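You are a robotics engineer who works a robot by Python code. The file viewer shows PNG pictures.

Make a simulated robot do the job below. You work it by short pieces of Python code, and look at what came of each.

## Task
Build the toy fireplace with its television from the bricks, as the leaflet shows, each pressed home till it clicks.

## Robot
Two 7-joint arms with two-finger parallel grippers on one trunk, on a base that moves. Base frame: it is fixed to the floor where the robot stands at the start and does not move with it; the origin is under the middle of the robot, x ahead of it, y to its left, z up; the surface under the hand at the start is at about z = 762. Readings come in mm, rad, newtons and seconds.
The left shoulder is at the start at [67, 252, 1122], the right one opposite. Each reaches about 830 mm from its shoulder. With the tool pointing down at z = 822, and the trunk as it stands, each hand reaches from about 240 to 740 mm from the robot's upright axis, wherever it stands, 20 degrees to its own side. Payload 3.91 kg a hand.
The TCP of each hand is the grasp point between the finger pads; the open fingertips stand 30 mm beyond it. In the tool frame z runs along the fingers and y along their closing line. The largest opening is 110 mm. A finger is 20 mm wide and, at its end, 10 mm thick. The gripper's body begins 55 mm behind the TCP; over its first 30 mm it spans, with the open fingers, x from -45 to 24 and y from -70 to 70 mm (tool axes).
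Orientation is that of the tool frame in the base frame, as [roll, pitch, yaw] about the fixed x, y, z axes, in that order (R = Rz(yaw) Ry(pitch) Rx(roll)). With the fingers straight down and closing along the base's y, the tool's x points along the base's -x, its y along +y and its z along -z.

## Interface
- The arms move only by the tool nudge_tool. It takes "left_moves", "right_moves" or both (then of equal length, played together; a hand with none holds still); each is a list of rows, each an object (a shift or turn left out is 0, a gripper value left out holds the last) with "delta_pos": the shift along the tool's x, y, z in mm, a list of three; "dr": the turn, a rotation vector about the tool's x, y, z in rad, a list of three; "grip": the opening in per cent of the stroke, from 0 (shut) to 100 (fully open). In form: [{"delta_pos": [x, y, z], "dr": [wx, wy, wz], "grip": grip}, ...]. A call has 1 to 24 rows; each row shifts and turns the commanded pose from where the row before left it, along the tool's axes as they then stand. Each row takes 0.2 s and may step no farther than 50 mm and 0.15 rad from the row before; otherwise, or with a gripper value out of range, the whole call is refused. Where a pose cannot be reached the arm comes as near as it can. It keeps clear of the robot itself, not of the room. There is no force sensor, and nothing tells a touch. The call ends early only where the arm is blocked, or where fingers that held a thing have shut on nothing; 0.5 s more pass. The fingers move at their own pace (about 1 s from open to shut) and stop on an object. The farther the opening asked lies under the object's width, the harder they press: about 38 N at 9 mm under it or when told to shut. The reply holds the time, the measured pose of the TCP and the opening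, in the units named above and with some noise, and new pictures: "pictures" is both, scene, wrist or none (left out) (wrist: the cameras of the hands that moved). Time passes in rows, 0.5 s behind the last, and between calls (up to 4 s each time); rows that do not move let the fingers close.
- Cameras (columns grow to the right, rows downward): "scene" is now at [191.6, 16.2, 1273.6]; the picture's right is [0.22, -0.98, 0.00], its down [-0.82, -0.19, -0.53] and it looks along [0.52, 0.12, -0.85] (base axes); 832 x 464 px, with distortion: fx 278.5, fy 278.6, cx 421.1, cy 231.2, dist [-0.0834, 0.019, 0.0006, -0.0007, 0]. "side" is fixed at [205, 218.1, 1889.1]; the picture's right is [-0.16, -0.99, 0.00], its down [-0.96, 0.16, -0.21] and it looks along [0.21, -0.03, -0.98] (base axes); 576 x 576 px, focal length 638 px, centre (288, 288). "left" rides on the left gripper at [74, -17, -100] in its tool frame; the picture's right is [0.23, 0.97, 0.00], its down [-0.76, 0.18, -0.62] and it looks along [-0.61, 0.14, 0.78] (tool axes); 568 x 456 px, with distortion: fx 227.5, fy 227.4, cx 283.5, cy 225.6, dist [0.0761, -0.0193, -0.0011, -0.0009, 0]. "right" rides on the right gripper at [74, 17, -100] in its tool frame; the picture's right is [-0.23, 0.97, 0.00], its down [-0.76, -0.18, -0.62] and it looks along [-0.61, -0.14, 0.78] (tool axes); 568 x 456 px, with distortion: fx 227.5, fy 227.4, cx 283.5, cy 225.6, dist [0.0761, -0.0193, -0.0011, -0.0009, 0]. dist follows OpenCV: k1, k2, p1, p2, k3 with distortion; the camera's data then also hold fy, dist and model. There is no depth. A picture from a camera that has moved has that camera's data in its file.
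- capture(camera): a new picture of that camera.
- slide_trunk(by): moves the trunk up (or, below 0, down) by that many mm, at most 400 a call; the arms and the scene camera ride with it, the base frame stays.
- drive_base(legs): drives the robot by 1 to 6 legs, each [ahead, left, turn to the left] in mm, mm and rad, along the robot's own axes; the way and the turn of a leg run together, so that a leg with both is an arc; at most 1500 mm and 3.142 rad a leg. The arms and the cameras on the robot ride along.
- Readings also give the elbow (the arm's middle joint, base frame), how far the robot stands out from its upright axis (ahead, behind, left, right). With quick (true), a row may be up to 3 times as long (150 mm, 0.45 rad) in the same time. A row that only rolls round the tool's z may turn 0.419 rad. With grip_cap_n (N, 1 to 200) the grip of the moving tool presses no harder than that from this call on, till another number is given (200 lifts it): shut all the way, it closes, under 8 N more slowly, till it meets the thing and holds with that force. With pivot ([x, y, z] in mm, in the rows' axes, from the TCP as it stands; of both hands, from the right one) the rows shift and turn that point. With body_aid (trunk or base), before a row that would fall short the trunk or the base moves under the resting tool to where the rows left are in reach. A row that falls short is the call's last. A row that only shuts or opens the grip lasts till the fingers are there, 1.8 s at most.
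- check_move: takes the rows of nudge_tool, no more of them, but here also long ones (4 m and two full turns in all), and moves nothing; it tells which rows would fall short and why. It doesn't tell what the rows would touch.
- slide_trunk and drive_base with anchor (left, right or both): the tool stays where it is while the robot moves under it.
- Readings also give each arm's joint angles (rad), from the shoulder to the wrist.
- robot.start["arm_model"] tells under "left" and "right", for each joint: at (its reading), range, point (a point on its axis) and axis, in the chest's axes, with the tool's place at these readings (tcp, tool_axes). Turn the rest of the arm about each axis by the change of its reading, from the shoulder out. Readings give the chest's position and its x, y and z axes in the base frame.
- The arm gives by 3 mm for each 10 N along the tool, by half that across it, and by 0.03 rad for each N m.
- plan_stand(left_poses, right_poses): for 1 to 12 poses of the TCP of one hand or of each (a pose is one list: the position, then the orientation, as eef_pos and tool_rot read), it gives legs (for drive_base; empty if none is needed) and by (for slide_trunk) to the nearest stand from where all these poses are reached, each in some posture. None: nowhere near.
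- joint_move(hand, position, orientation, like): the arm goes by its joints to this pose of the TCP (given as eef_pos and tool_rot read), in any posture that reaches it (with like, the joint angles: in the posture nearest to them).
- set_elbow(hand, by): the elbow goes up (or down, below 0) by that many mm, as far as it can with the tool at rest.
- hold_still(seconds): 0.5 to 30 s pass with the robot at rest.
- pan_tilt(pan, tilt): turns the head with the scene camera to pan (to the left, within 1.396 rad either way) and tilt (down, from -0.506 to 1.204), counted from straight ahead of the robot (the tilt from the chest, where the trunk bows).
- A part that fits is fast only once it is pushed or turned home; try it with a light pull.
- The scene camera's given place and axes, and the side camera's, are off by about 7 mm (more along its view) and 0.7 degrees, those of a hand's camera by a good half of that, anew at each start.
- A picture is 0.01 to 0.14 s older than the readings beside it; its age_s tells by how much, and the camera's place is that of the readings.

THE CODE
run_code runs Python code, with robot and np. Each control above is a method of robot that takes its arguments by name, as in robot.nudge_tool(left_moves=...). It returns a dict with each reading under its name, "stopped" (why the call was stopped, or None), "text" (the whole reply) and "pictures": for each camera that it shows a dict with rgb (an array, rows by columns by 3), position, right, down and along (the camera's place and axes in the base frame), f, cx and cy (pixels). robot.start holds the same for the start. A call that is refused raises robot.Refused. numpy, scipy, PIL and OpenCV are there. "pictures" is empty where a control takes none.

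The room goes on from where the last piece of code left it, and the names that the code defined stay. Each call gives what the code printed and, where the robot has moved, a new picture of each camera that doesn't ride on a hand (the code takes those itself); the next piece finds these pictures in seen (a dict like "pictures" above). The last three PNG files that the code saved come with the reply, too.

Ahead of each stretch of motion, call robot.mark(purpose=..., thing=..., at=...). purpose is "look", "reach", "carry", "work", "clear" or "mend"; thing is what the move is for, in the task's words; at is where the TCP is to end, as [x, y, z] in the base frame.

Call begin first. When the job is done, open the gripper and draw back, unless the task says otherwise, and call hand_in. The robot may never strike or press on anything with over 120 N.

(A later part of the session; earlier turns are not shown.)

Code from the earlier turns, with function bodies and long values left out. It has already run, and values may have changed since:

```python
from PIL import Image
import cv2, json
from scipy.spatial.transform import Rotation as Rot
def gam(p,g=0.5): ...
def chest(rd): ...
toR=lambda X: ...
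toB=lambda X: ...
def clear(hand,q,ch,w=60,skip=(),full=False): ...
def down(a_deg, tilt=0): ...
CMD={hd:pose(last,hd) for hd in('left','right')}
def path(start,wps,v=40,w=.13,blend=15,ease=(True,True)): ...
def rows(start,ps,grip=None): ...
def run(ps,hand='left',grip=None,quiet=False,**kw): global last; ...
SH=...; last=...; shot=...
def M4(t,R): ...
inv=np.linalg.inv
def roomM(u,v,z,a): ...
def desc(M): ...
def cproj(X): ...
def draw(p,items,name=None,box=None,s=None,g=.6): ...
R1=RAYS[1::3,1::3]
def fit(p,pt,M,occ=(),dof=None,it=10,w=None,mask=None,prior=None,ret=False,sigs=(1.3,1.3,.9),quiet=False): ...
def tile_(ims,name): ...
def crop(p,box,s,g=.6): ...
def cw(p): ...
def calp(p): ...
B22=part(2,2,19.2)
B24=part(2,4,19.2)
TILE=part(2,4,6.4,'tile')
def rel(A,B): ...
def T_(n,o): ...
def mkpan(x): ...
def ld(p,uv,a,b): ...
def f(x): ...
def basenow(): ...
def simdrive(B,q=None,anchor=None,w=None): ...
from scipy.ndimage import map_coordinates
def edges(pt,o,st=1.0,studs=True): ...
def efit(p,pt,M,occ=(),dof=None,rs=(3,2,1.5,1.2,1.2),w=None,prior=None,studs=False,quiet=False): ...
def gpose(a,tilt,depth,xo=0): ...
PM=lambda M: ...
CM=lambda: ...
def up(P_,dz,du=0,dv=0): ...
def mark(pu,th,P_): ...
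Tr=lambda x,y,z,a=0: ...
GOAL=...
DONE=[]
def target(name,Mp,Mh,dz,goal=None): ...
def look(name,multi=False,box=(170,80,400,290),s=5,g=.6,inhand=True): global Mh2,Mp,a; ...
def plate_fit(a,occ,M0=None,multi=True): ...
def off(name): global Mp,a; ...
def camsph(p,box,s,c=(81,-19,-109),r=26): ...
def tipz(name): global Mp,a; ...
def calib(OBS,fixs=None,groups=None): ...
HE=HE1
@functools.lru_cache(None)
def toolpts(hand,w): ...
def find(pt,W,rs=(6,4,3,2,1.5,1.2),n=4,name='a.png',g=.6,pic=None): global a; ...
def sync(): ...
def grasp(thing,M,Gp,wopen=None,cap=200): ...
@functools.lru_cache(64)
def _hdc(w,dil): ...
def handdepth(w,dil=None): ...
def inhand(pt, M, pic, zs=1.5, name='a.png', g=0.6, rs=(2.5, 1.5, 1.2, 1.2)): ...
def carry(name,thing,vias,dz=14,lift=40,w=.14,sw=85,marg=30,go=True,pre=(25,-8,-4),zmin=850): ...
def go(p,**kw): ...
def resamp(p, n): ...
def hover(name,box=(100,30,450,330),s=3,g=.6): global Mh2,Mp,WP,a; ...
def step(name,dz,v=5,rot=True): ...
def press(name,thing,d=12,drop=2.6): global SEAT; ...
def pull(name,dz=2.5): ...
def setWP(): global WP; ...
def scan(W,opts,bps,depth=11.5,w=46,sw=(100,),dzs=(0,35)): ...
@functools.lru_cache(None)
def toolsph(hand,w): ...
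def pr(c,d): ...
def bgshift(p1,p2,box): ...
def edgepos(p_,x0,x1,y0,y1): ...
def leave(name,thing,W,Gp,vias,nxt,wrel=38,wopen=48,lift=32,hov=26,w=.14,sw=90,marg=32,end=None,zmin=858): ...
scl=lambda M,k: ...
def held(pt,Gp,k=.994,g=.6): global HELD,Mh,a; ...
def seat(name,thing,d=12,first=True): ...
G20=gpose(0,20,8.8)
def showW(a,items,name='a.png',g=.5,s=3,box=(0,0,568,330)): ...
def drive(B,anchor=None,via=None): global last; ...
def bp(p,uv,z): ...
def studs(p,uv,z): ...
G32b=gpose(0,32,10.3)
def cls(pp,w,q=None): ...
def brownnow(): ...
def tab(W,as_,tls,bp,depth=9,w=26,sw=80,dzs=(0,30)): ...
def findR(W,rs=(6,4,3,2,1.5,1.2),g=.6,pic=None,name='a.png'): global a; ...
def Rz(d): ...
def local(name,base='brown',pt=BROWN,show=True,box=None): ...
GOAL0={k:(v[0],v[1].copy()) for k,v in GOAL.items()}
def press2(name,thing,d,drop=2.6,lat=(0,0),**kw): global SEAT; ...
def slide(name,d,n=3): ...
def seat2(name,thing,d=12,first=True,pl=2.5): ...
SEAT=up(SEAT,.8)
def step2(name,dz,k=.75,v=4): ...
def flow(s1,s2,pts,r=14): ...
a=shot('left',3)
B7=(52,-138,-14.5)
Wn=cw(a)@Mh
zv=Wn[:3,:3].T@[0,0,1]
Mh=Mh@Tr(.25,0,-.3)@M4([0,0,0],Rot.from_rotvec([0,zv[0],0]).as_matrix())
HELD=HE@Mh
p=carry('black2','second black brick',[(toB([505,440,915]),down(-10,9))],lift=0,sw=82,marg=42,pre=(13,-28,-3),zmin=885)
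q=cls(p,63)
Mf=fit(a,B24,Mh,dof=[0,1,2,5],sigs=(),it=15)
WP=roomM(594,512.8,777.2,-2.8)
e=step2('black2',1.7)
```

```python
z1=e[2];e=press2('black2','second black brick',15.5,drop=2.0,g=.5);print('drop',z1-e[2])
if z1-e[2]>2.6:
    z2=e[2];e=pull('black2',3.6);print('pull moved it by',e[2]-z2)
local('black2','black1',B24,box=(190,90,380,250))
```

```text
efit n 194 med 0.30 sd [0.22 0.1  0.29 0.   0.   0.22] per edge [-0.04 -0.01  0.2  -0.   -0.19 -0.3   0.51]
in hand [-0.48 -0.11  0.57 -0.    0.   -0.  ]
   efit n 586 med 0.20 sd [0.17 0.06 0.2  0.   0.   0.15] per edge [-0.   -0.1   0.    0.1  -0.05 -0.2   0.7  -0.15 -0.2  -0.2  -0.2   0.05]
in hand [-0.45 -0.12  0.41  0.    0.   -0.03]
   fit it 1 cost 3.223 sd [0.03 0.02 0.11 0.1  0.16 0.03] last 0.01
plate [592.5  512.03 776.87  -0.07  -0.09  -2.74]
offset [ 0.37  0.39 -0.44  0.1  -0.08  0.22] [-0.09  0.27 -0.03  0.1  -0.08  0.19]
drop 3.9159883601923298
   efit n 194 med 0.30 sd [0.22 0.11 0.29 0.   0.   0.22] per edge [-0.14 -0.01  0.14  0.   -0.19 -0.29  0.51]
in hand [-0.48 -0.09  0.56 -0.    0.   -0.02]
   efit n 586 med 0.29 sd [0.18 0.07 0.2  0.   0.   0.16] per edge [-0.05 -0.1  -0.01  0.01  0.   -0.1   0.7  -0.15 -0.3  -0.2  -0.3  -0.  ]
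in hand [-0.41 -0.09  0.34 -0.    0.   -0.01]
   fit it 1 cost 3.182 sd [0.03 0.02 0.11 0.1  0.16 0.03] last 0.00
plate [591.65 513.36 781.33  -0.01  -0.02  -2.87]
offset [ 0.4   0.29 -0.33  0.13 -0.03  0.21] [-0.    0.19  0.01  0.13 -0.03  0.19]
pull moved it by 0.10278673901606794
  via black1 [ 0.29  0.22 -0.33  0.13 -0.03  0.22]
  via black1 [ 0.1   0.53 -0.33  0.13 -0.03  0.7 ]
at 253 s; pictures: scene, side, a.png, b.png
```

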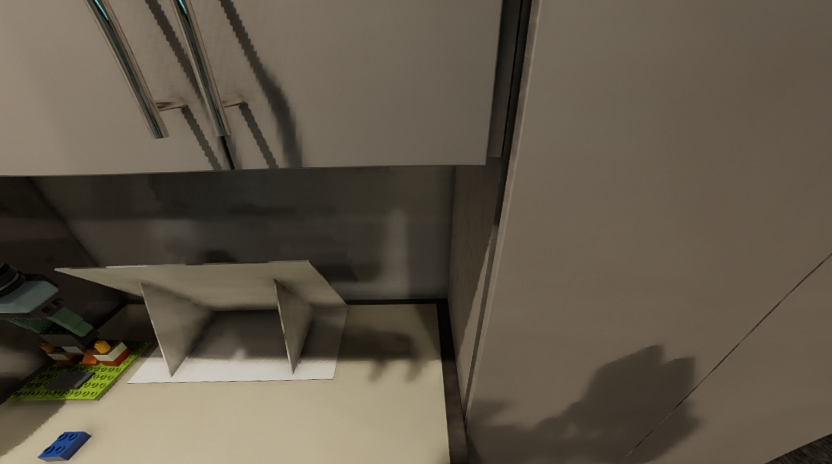

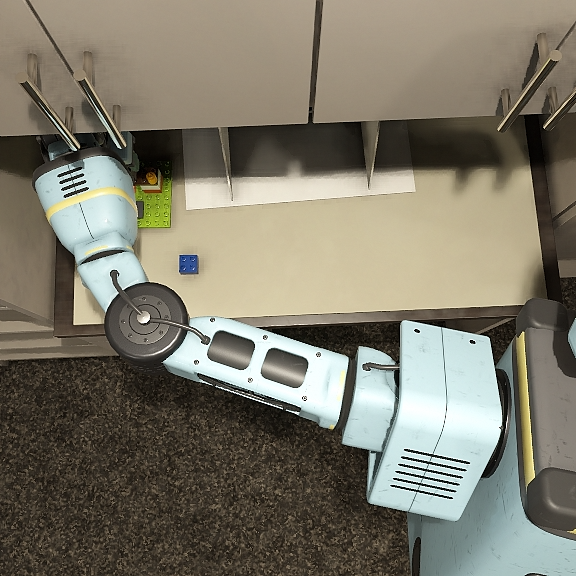

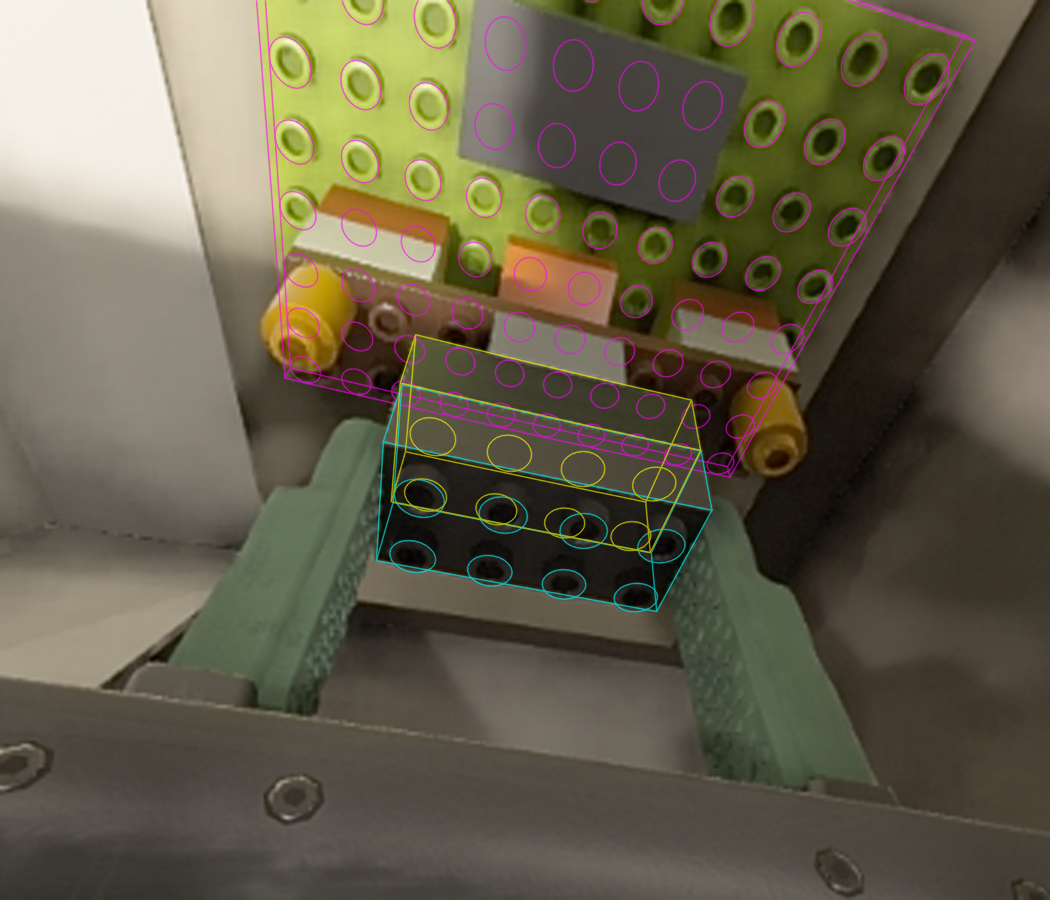

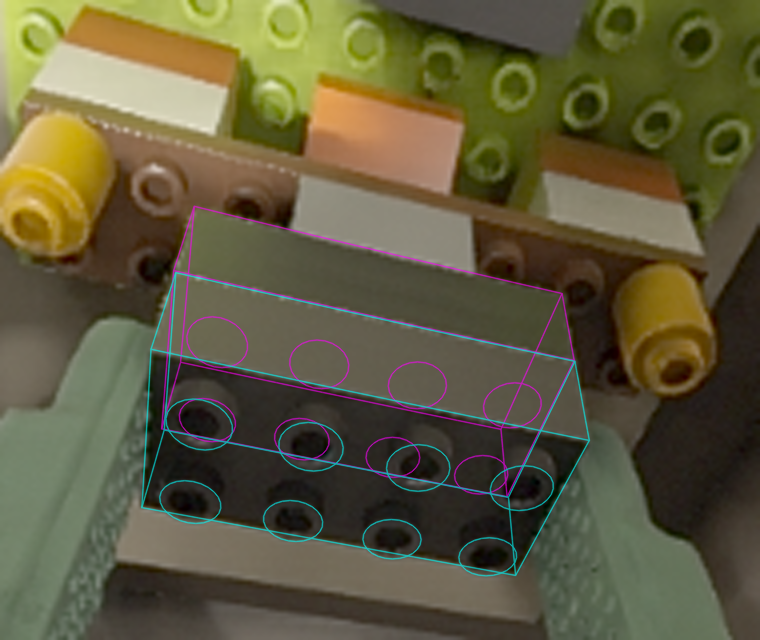

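```python
DONE.append('black2')
s0=up(SEAT,42,-3);endp=(toB([490,490,935]),down(-3,28))
pf=path(SEAT,[s0,(toB([550,503,938]),down(-3,18)),endp],v=40,blend=10);q=cls(pf,100);print(np.array([toR(t) for t,_ in pf]).round().T,q)
print(robot.check_move(left_moves=rows(CMD['left'],pf))['text'][:200])
```

```text
[(48, 'panel', 'finger'), (33, 'cab', 'fore'), (47, 'cab', 'fore'), (74, 'left', 'finger'), (79, 'left', 'finger'), (81, 'left', 'finger')]
[[604. 597. 563. 525. 501. 490.]
 [514. 513. 506. 498. 492. 490.]
 [913. 936. 938. 937. 936. 935.]] [ 1.42  2.16 -1.42  1.71  2.09 -0.69 -0.42]
every row is in reach
at 253 s; pictures: scene, side
```

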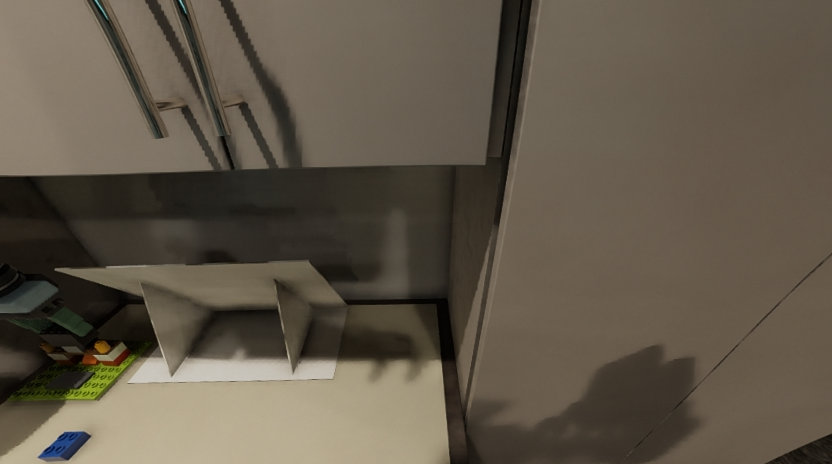

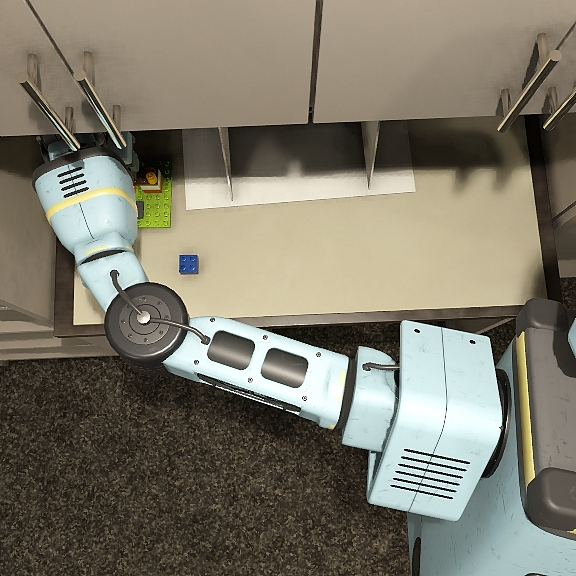

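```python
s0=up(SEAT,28,-4);endp=(toB([490,497,915]),down(-3,32))
pf=path(SEAT,[s0,(toB([550,507,924]),down(-3,20)),endp],v=40,blend=10);q=cls(pf,100)
mark('clear','second black brick',endp)
run([SEAT,SEAT],grip={1:78},quiet=True);go(pf,grip={1:100});sync()
a=shot('left',6);WP=roomM(592.5,513,777.2,-2.8);Mp=plate_fit(a,[])
im=draw(a,[(GOAL0[n][0],Mp@GOAL0[n][1]) for n in DONE],box=(160,60,400,280),s=4,g=.55)
tile_([crop(a,(160,60,400,280),4,.55),im],'a.png')
for i in(5,6):Image.fromarray(cv2.resize(gam(SH[i],.55),None,fx=2,fy=2,interpolation=cv2.INTER_CUBIC)).save('l%d.png'%i)
import glob,os;print(sorted(glob.glob('*.png')),DONE)
```

```text
[(48, 'panel', 'finger'), (43, 'cab', 'fore'), (64, 'left', 'finger'), (69, 'left', 'finger'), (72, 'left', 'finger'), (74, 'left', 'finger')]
t 254.9 stop None room [492.45 495.18 915.3 ] err [ 2.45 -1.82  0.3 ] [-0.34  0.09  0.15] w 99.6 
 q [1.513, 2.143, -1.531, 1.696, 2.096, -0.599, -0.48] sw 61 (74.17463982566994, 'left', 'finger') base [35.5, -149.6, -0.372] chest [81.6, -165.1, 1129.9]
   fit it 2 cost 3.716 sd [0.15 0.07 0.13 0.1  0.1  0.09] last 0.01
plate [590.89 512.18 776.69   0.07  -0.01  -2.64]
['a.png', 'b.png', 'c.png', 'l5.png', 'l6.png', 'left.png', 'right.png', 'scene.png'] ['tile', 'orange', 'redR', 'redL', 'whiteL', 'whiteR', 'brown', 'yL', 'grey', 'yR', 'black1', 'black2']
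at 255 s; pictures: scene, side, a.png, l5.png, l6.png
```

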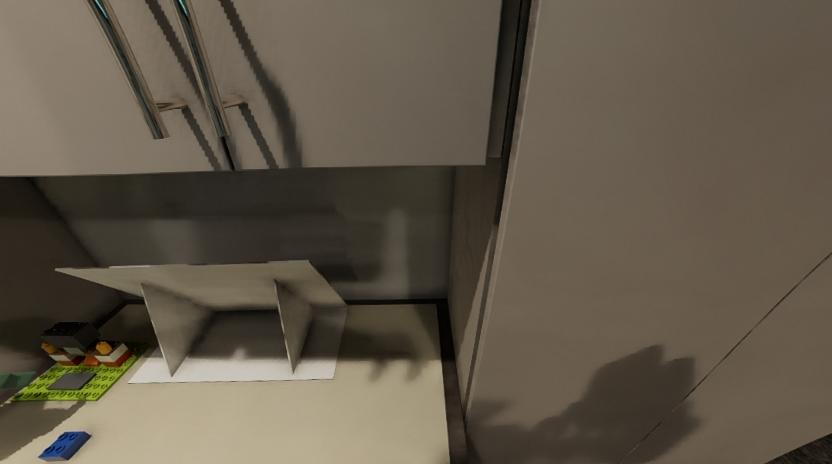

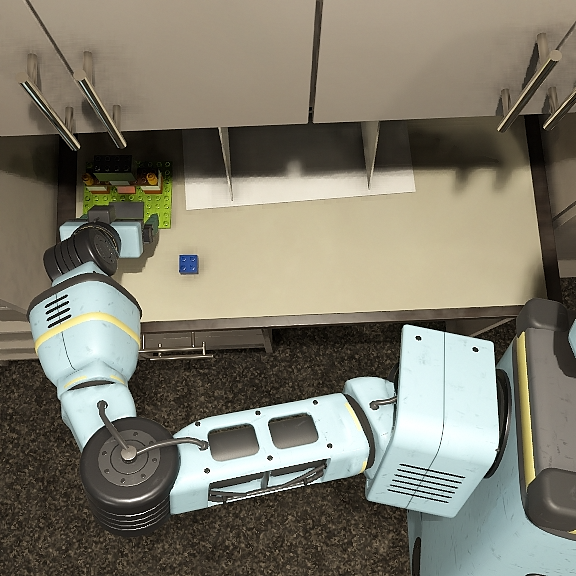

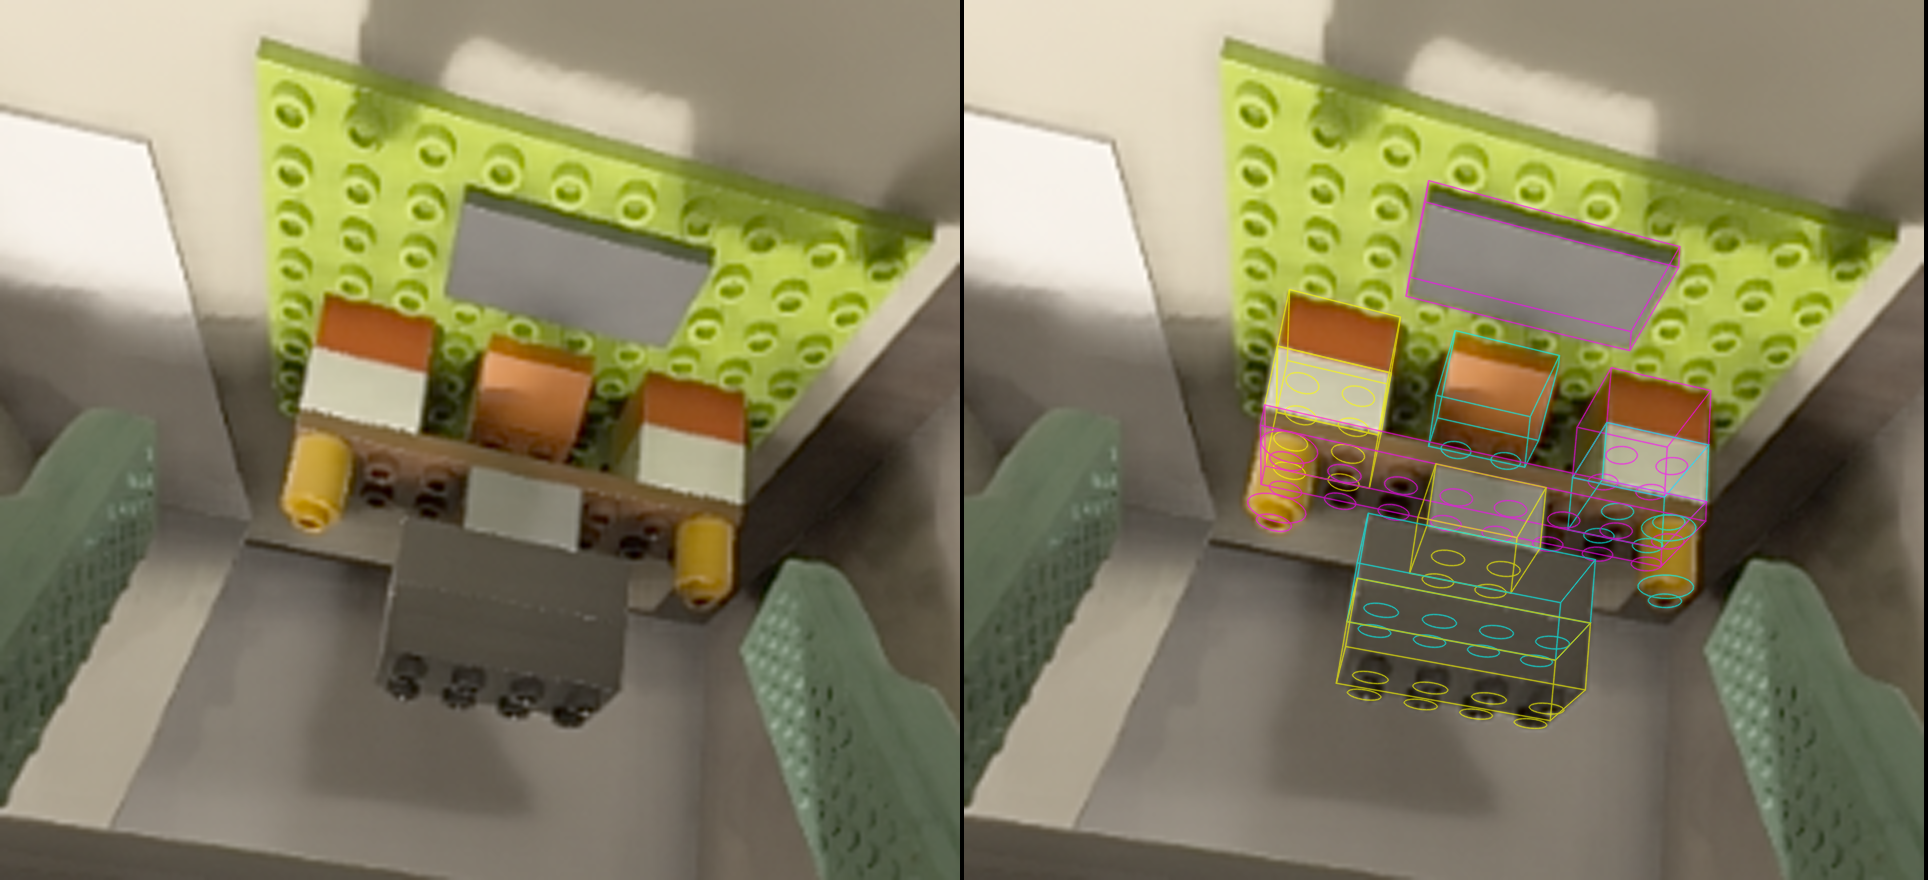

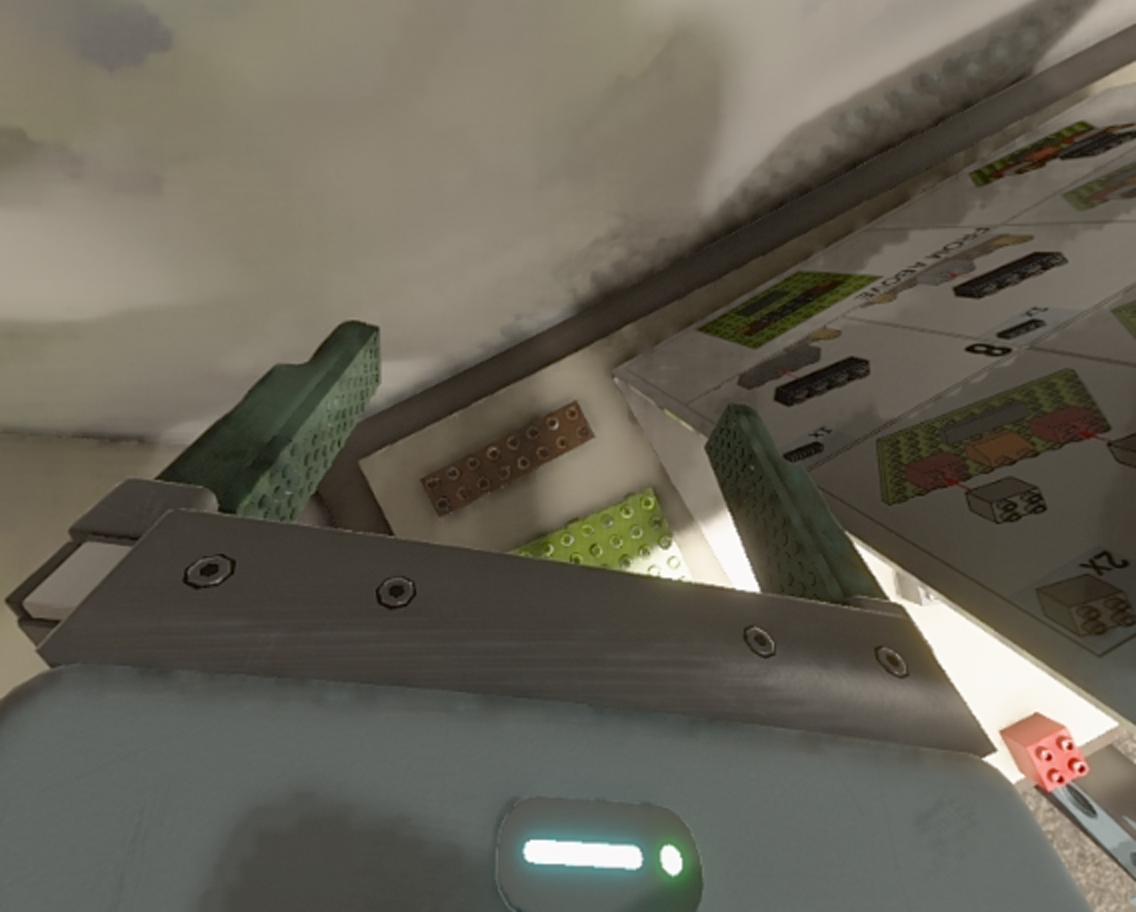

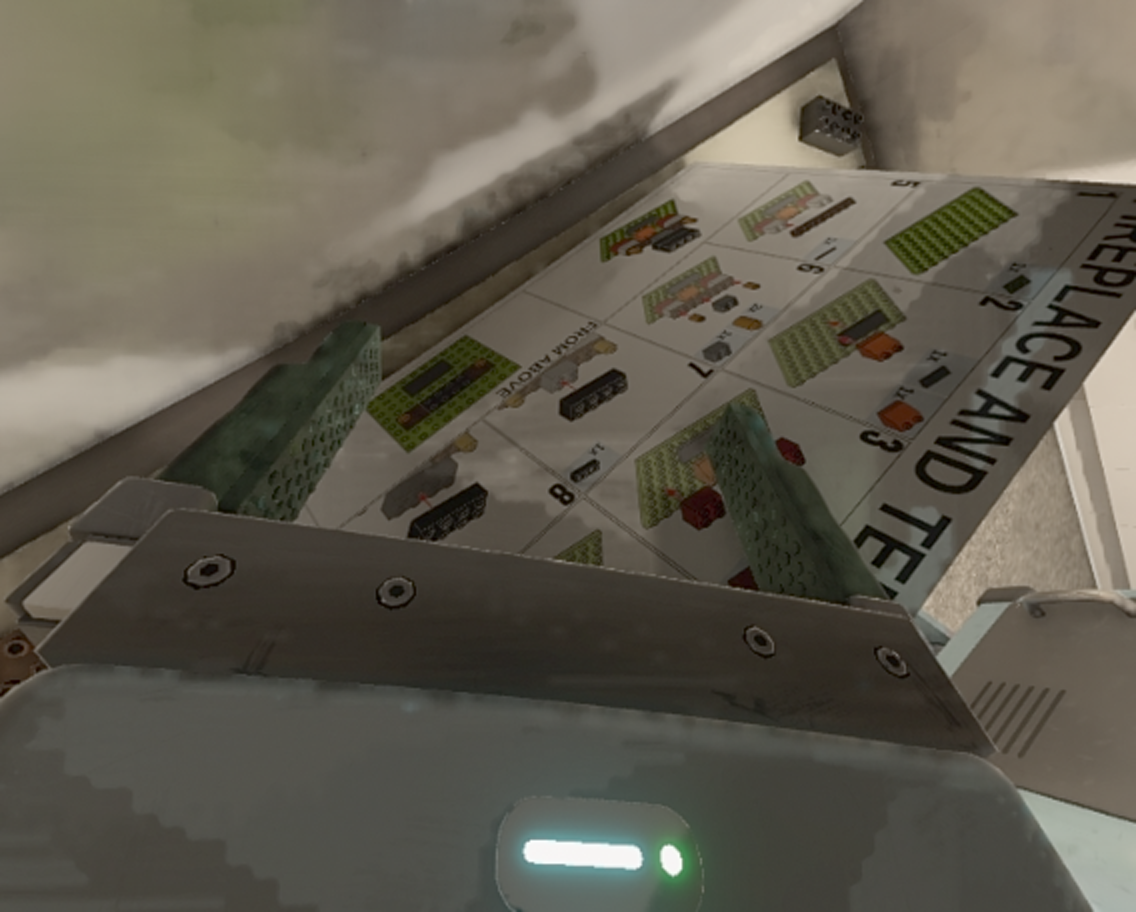

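```python
def rect(s,cor,W=500,H=400,m=40,g=.42):
    und=lambda uv:np.stack([map_coordinates(R1[...,k],[uv[:,1],uv[:,0]],order=1) for k in range(2)],1)
    Hm=cv2.getPerspectiveTransform(np.float32([[m,m],[m+W,m],[m+W,m+H],[m,m+H]]),np.float32(und((np.array(cor,float)-.5)/2)))
    x,y=np.meshgrid(np.arange(W+2*m),np.arange(H+2*m));P=np.stack([x,y,np.ones_like(x)],-1).reshape(-1,3)@Hm.T;P/=P[:,2:]
    uv=cproj(P).reshape(H+2*m,W+2*m,2).astype(np.float32);im=cv2.remap(gam(s,g),uv[...,0],uv[...,1],cv2.INTER_CUBIC);im=np.clip(im.astype(float)*1.6-30,0,255).astype(np.uint8)
    for i in range(11):
        for j in range(9):cv2.circle(im,(m+i*50,m+j*50),1,(255,0,255),-1)
    return im
i1=rect(SH[6],[(520,369),(410,453),(366,410),(467,335)]);i2=rect(SH[5],[(880,276),(752,349),(698,328),(800,271)])
Image.fromarray(np.hstack([i1,i2])).save('a.png')
for i in(62,76,80):
    s=SH[i];D0=DONE[:];DONE[:]=['tile','orange','redR','redL','whiteL'][:3 if i==62 else 5]
    Mq=plate_fit(s,[(B22,inv(HE)@inv(G20 if i==62 else G32b))],M0=inv(cw(s))@roomM(597.3,511.2,777.2 if i<80 else 780,-3.4),multi=False);DONE[:]=D0
    Mt=efit(s,TILE,Mq@GOAL0['tile'][1],dof=[0,1,2],rs=(2,1.5,1.2,1.2),quiet=True);print('tile',rel(Mq@GOAL0['tile'][1],Mt))
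```

```text
fit it 9 cost 3.496 sd [0.02 0.02 0.04 0.03 0.04 0.01] last 0.01
plate [597.95 510.88 776.53  -0.03  -0.08  -3.36]
tile [ 0.55 -0.25 -0.55 -0.    0.   -0.  ]
   fit it 6 cost 3.513 sd [0.02 0.03 0.04 0.03 0.04 0.02] last 0.01
plate [597.23 511.77 777.17   0.01   0.07  -3.41]
tile [ 0.45  0.4  -0.26  0.    0.   -0.  ]
   fit it 11 cost 3.589 sd [0.02 0.03 0.04 0.03 0.04 0.02] last 0.01
plate [596.72 511.25 780.19  -0.06   0.23  -3.37]
tile [-0.08  0.25  0.2   0.    0.   -0.  ]
at 255 s; pictures: a.png
```

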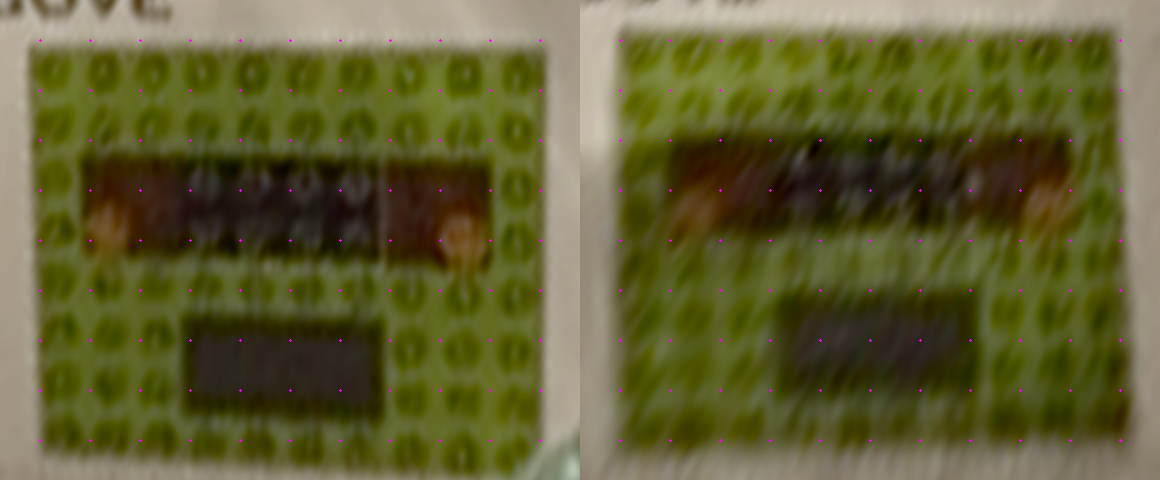

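Request:
hand_in()

```text
Handed in.
```

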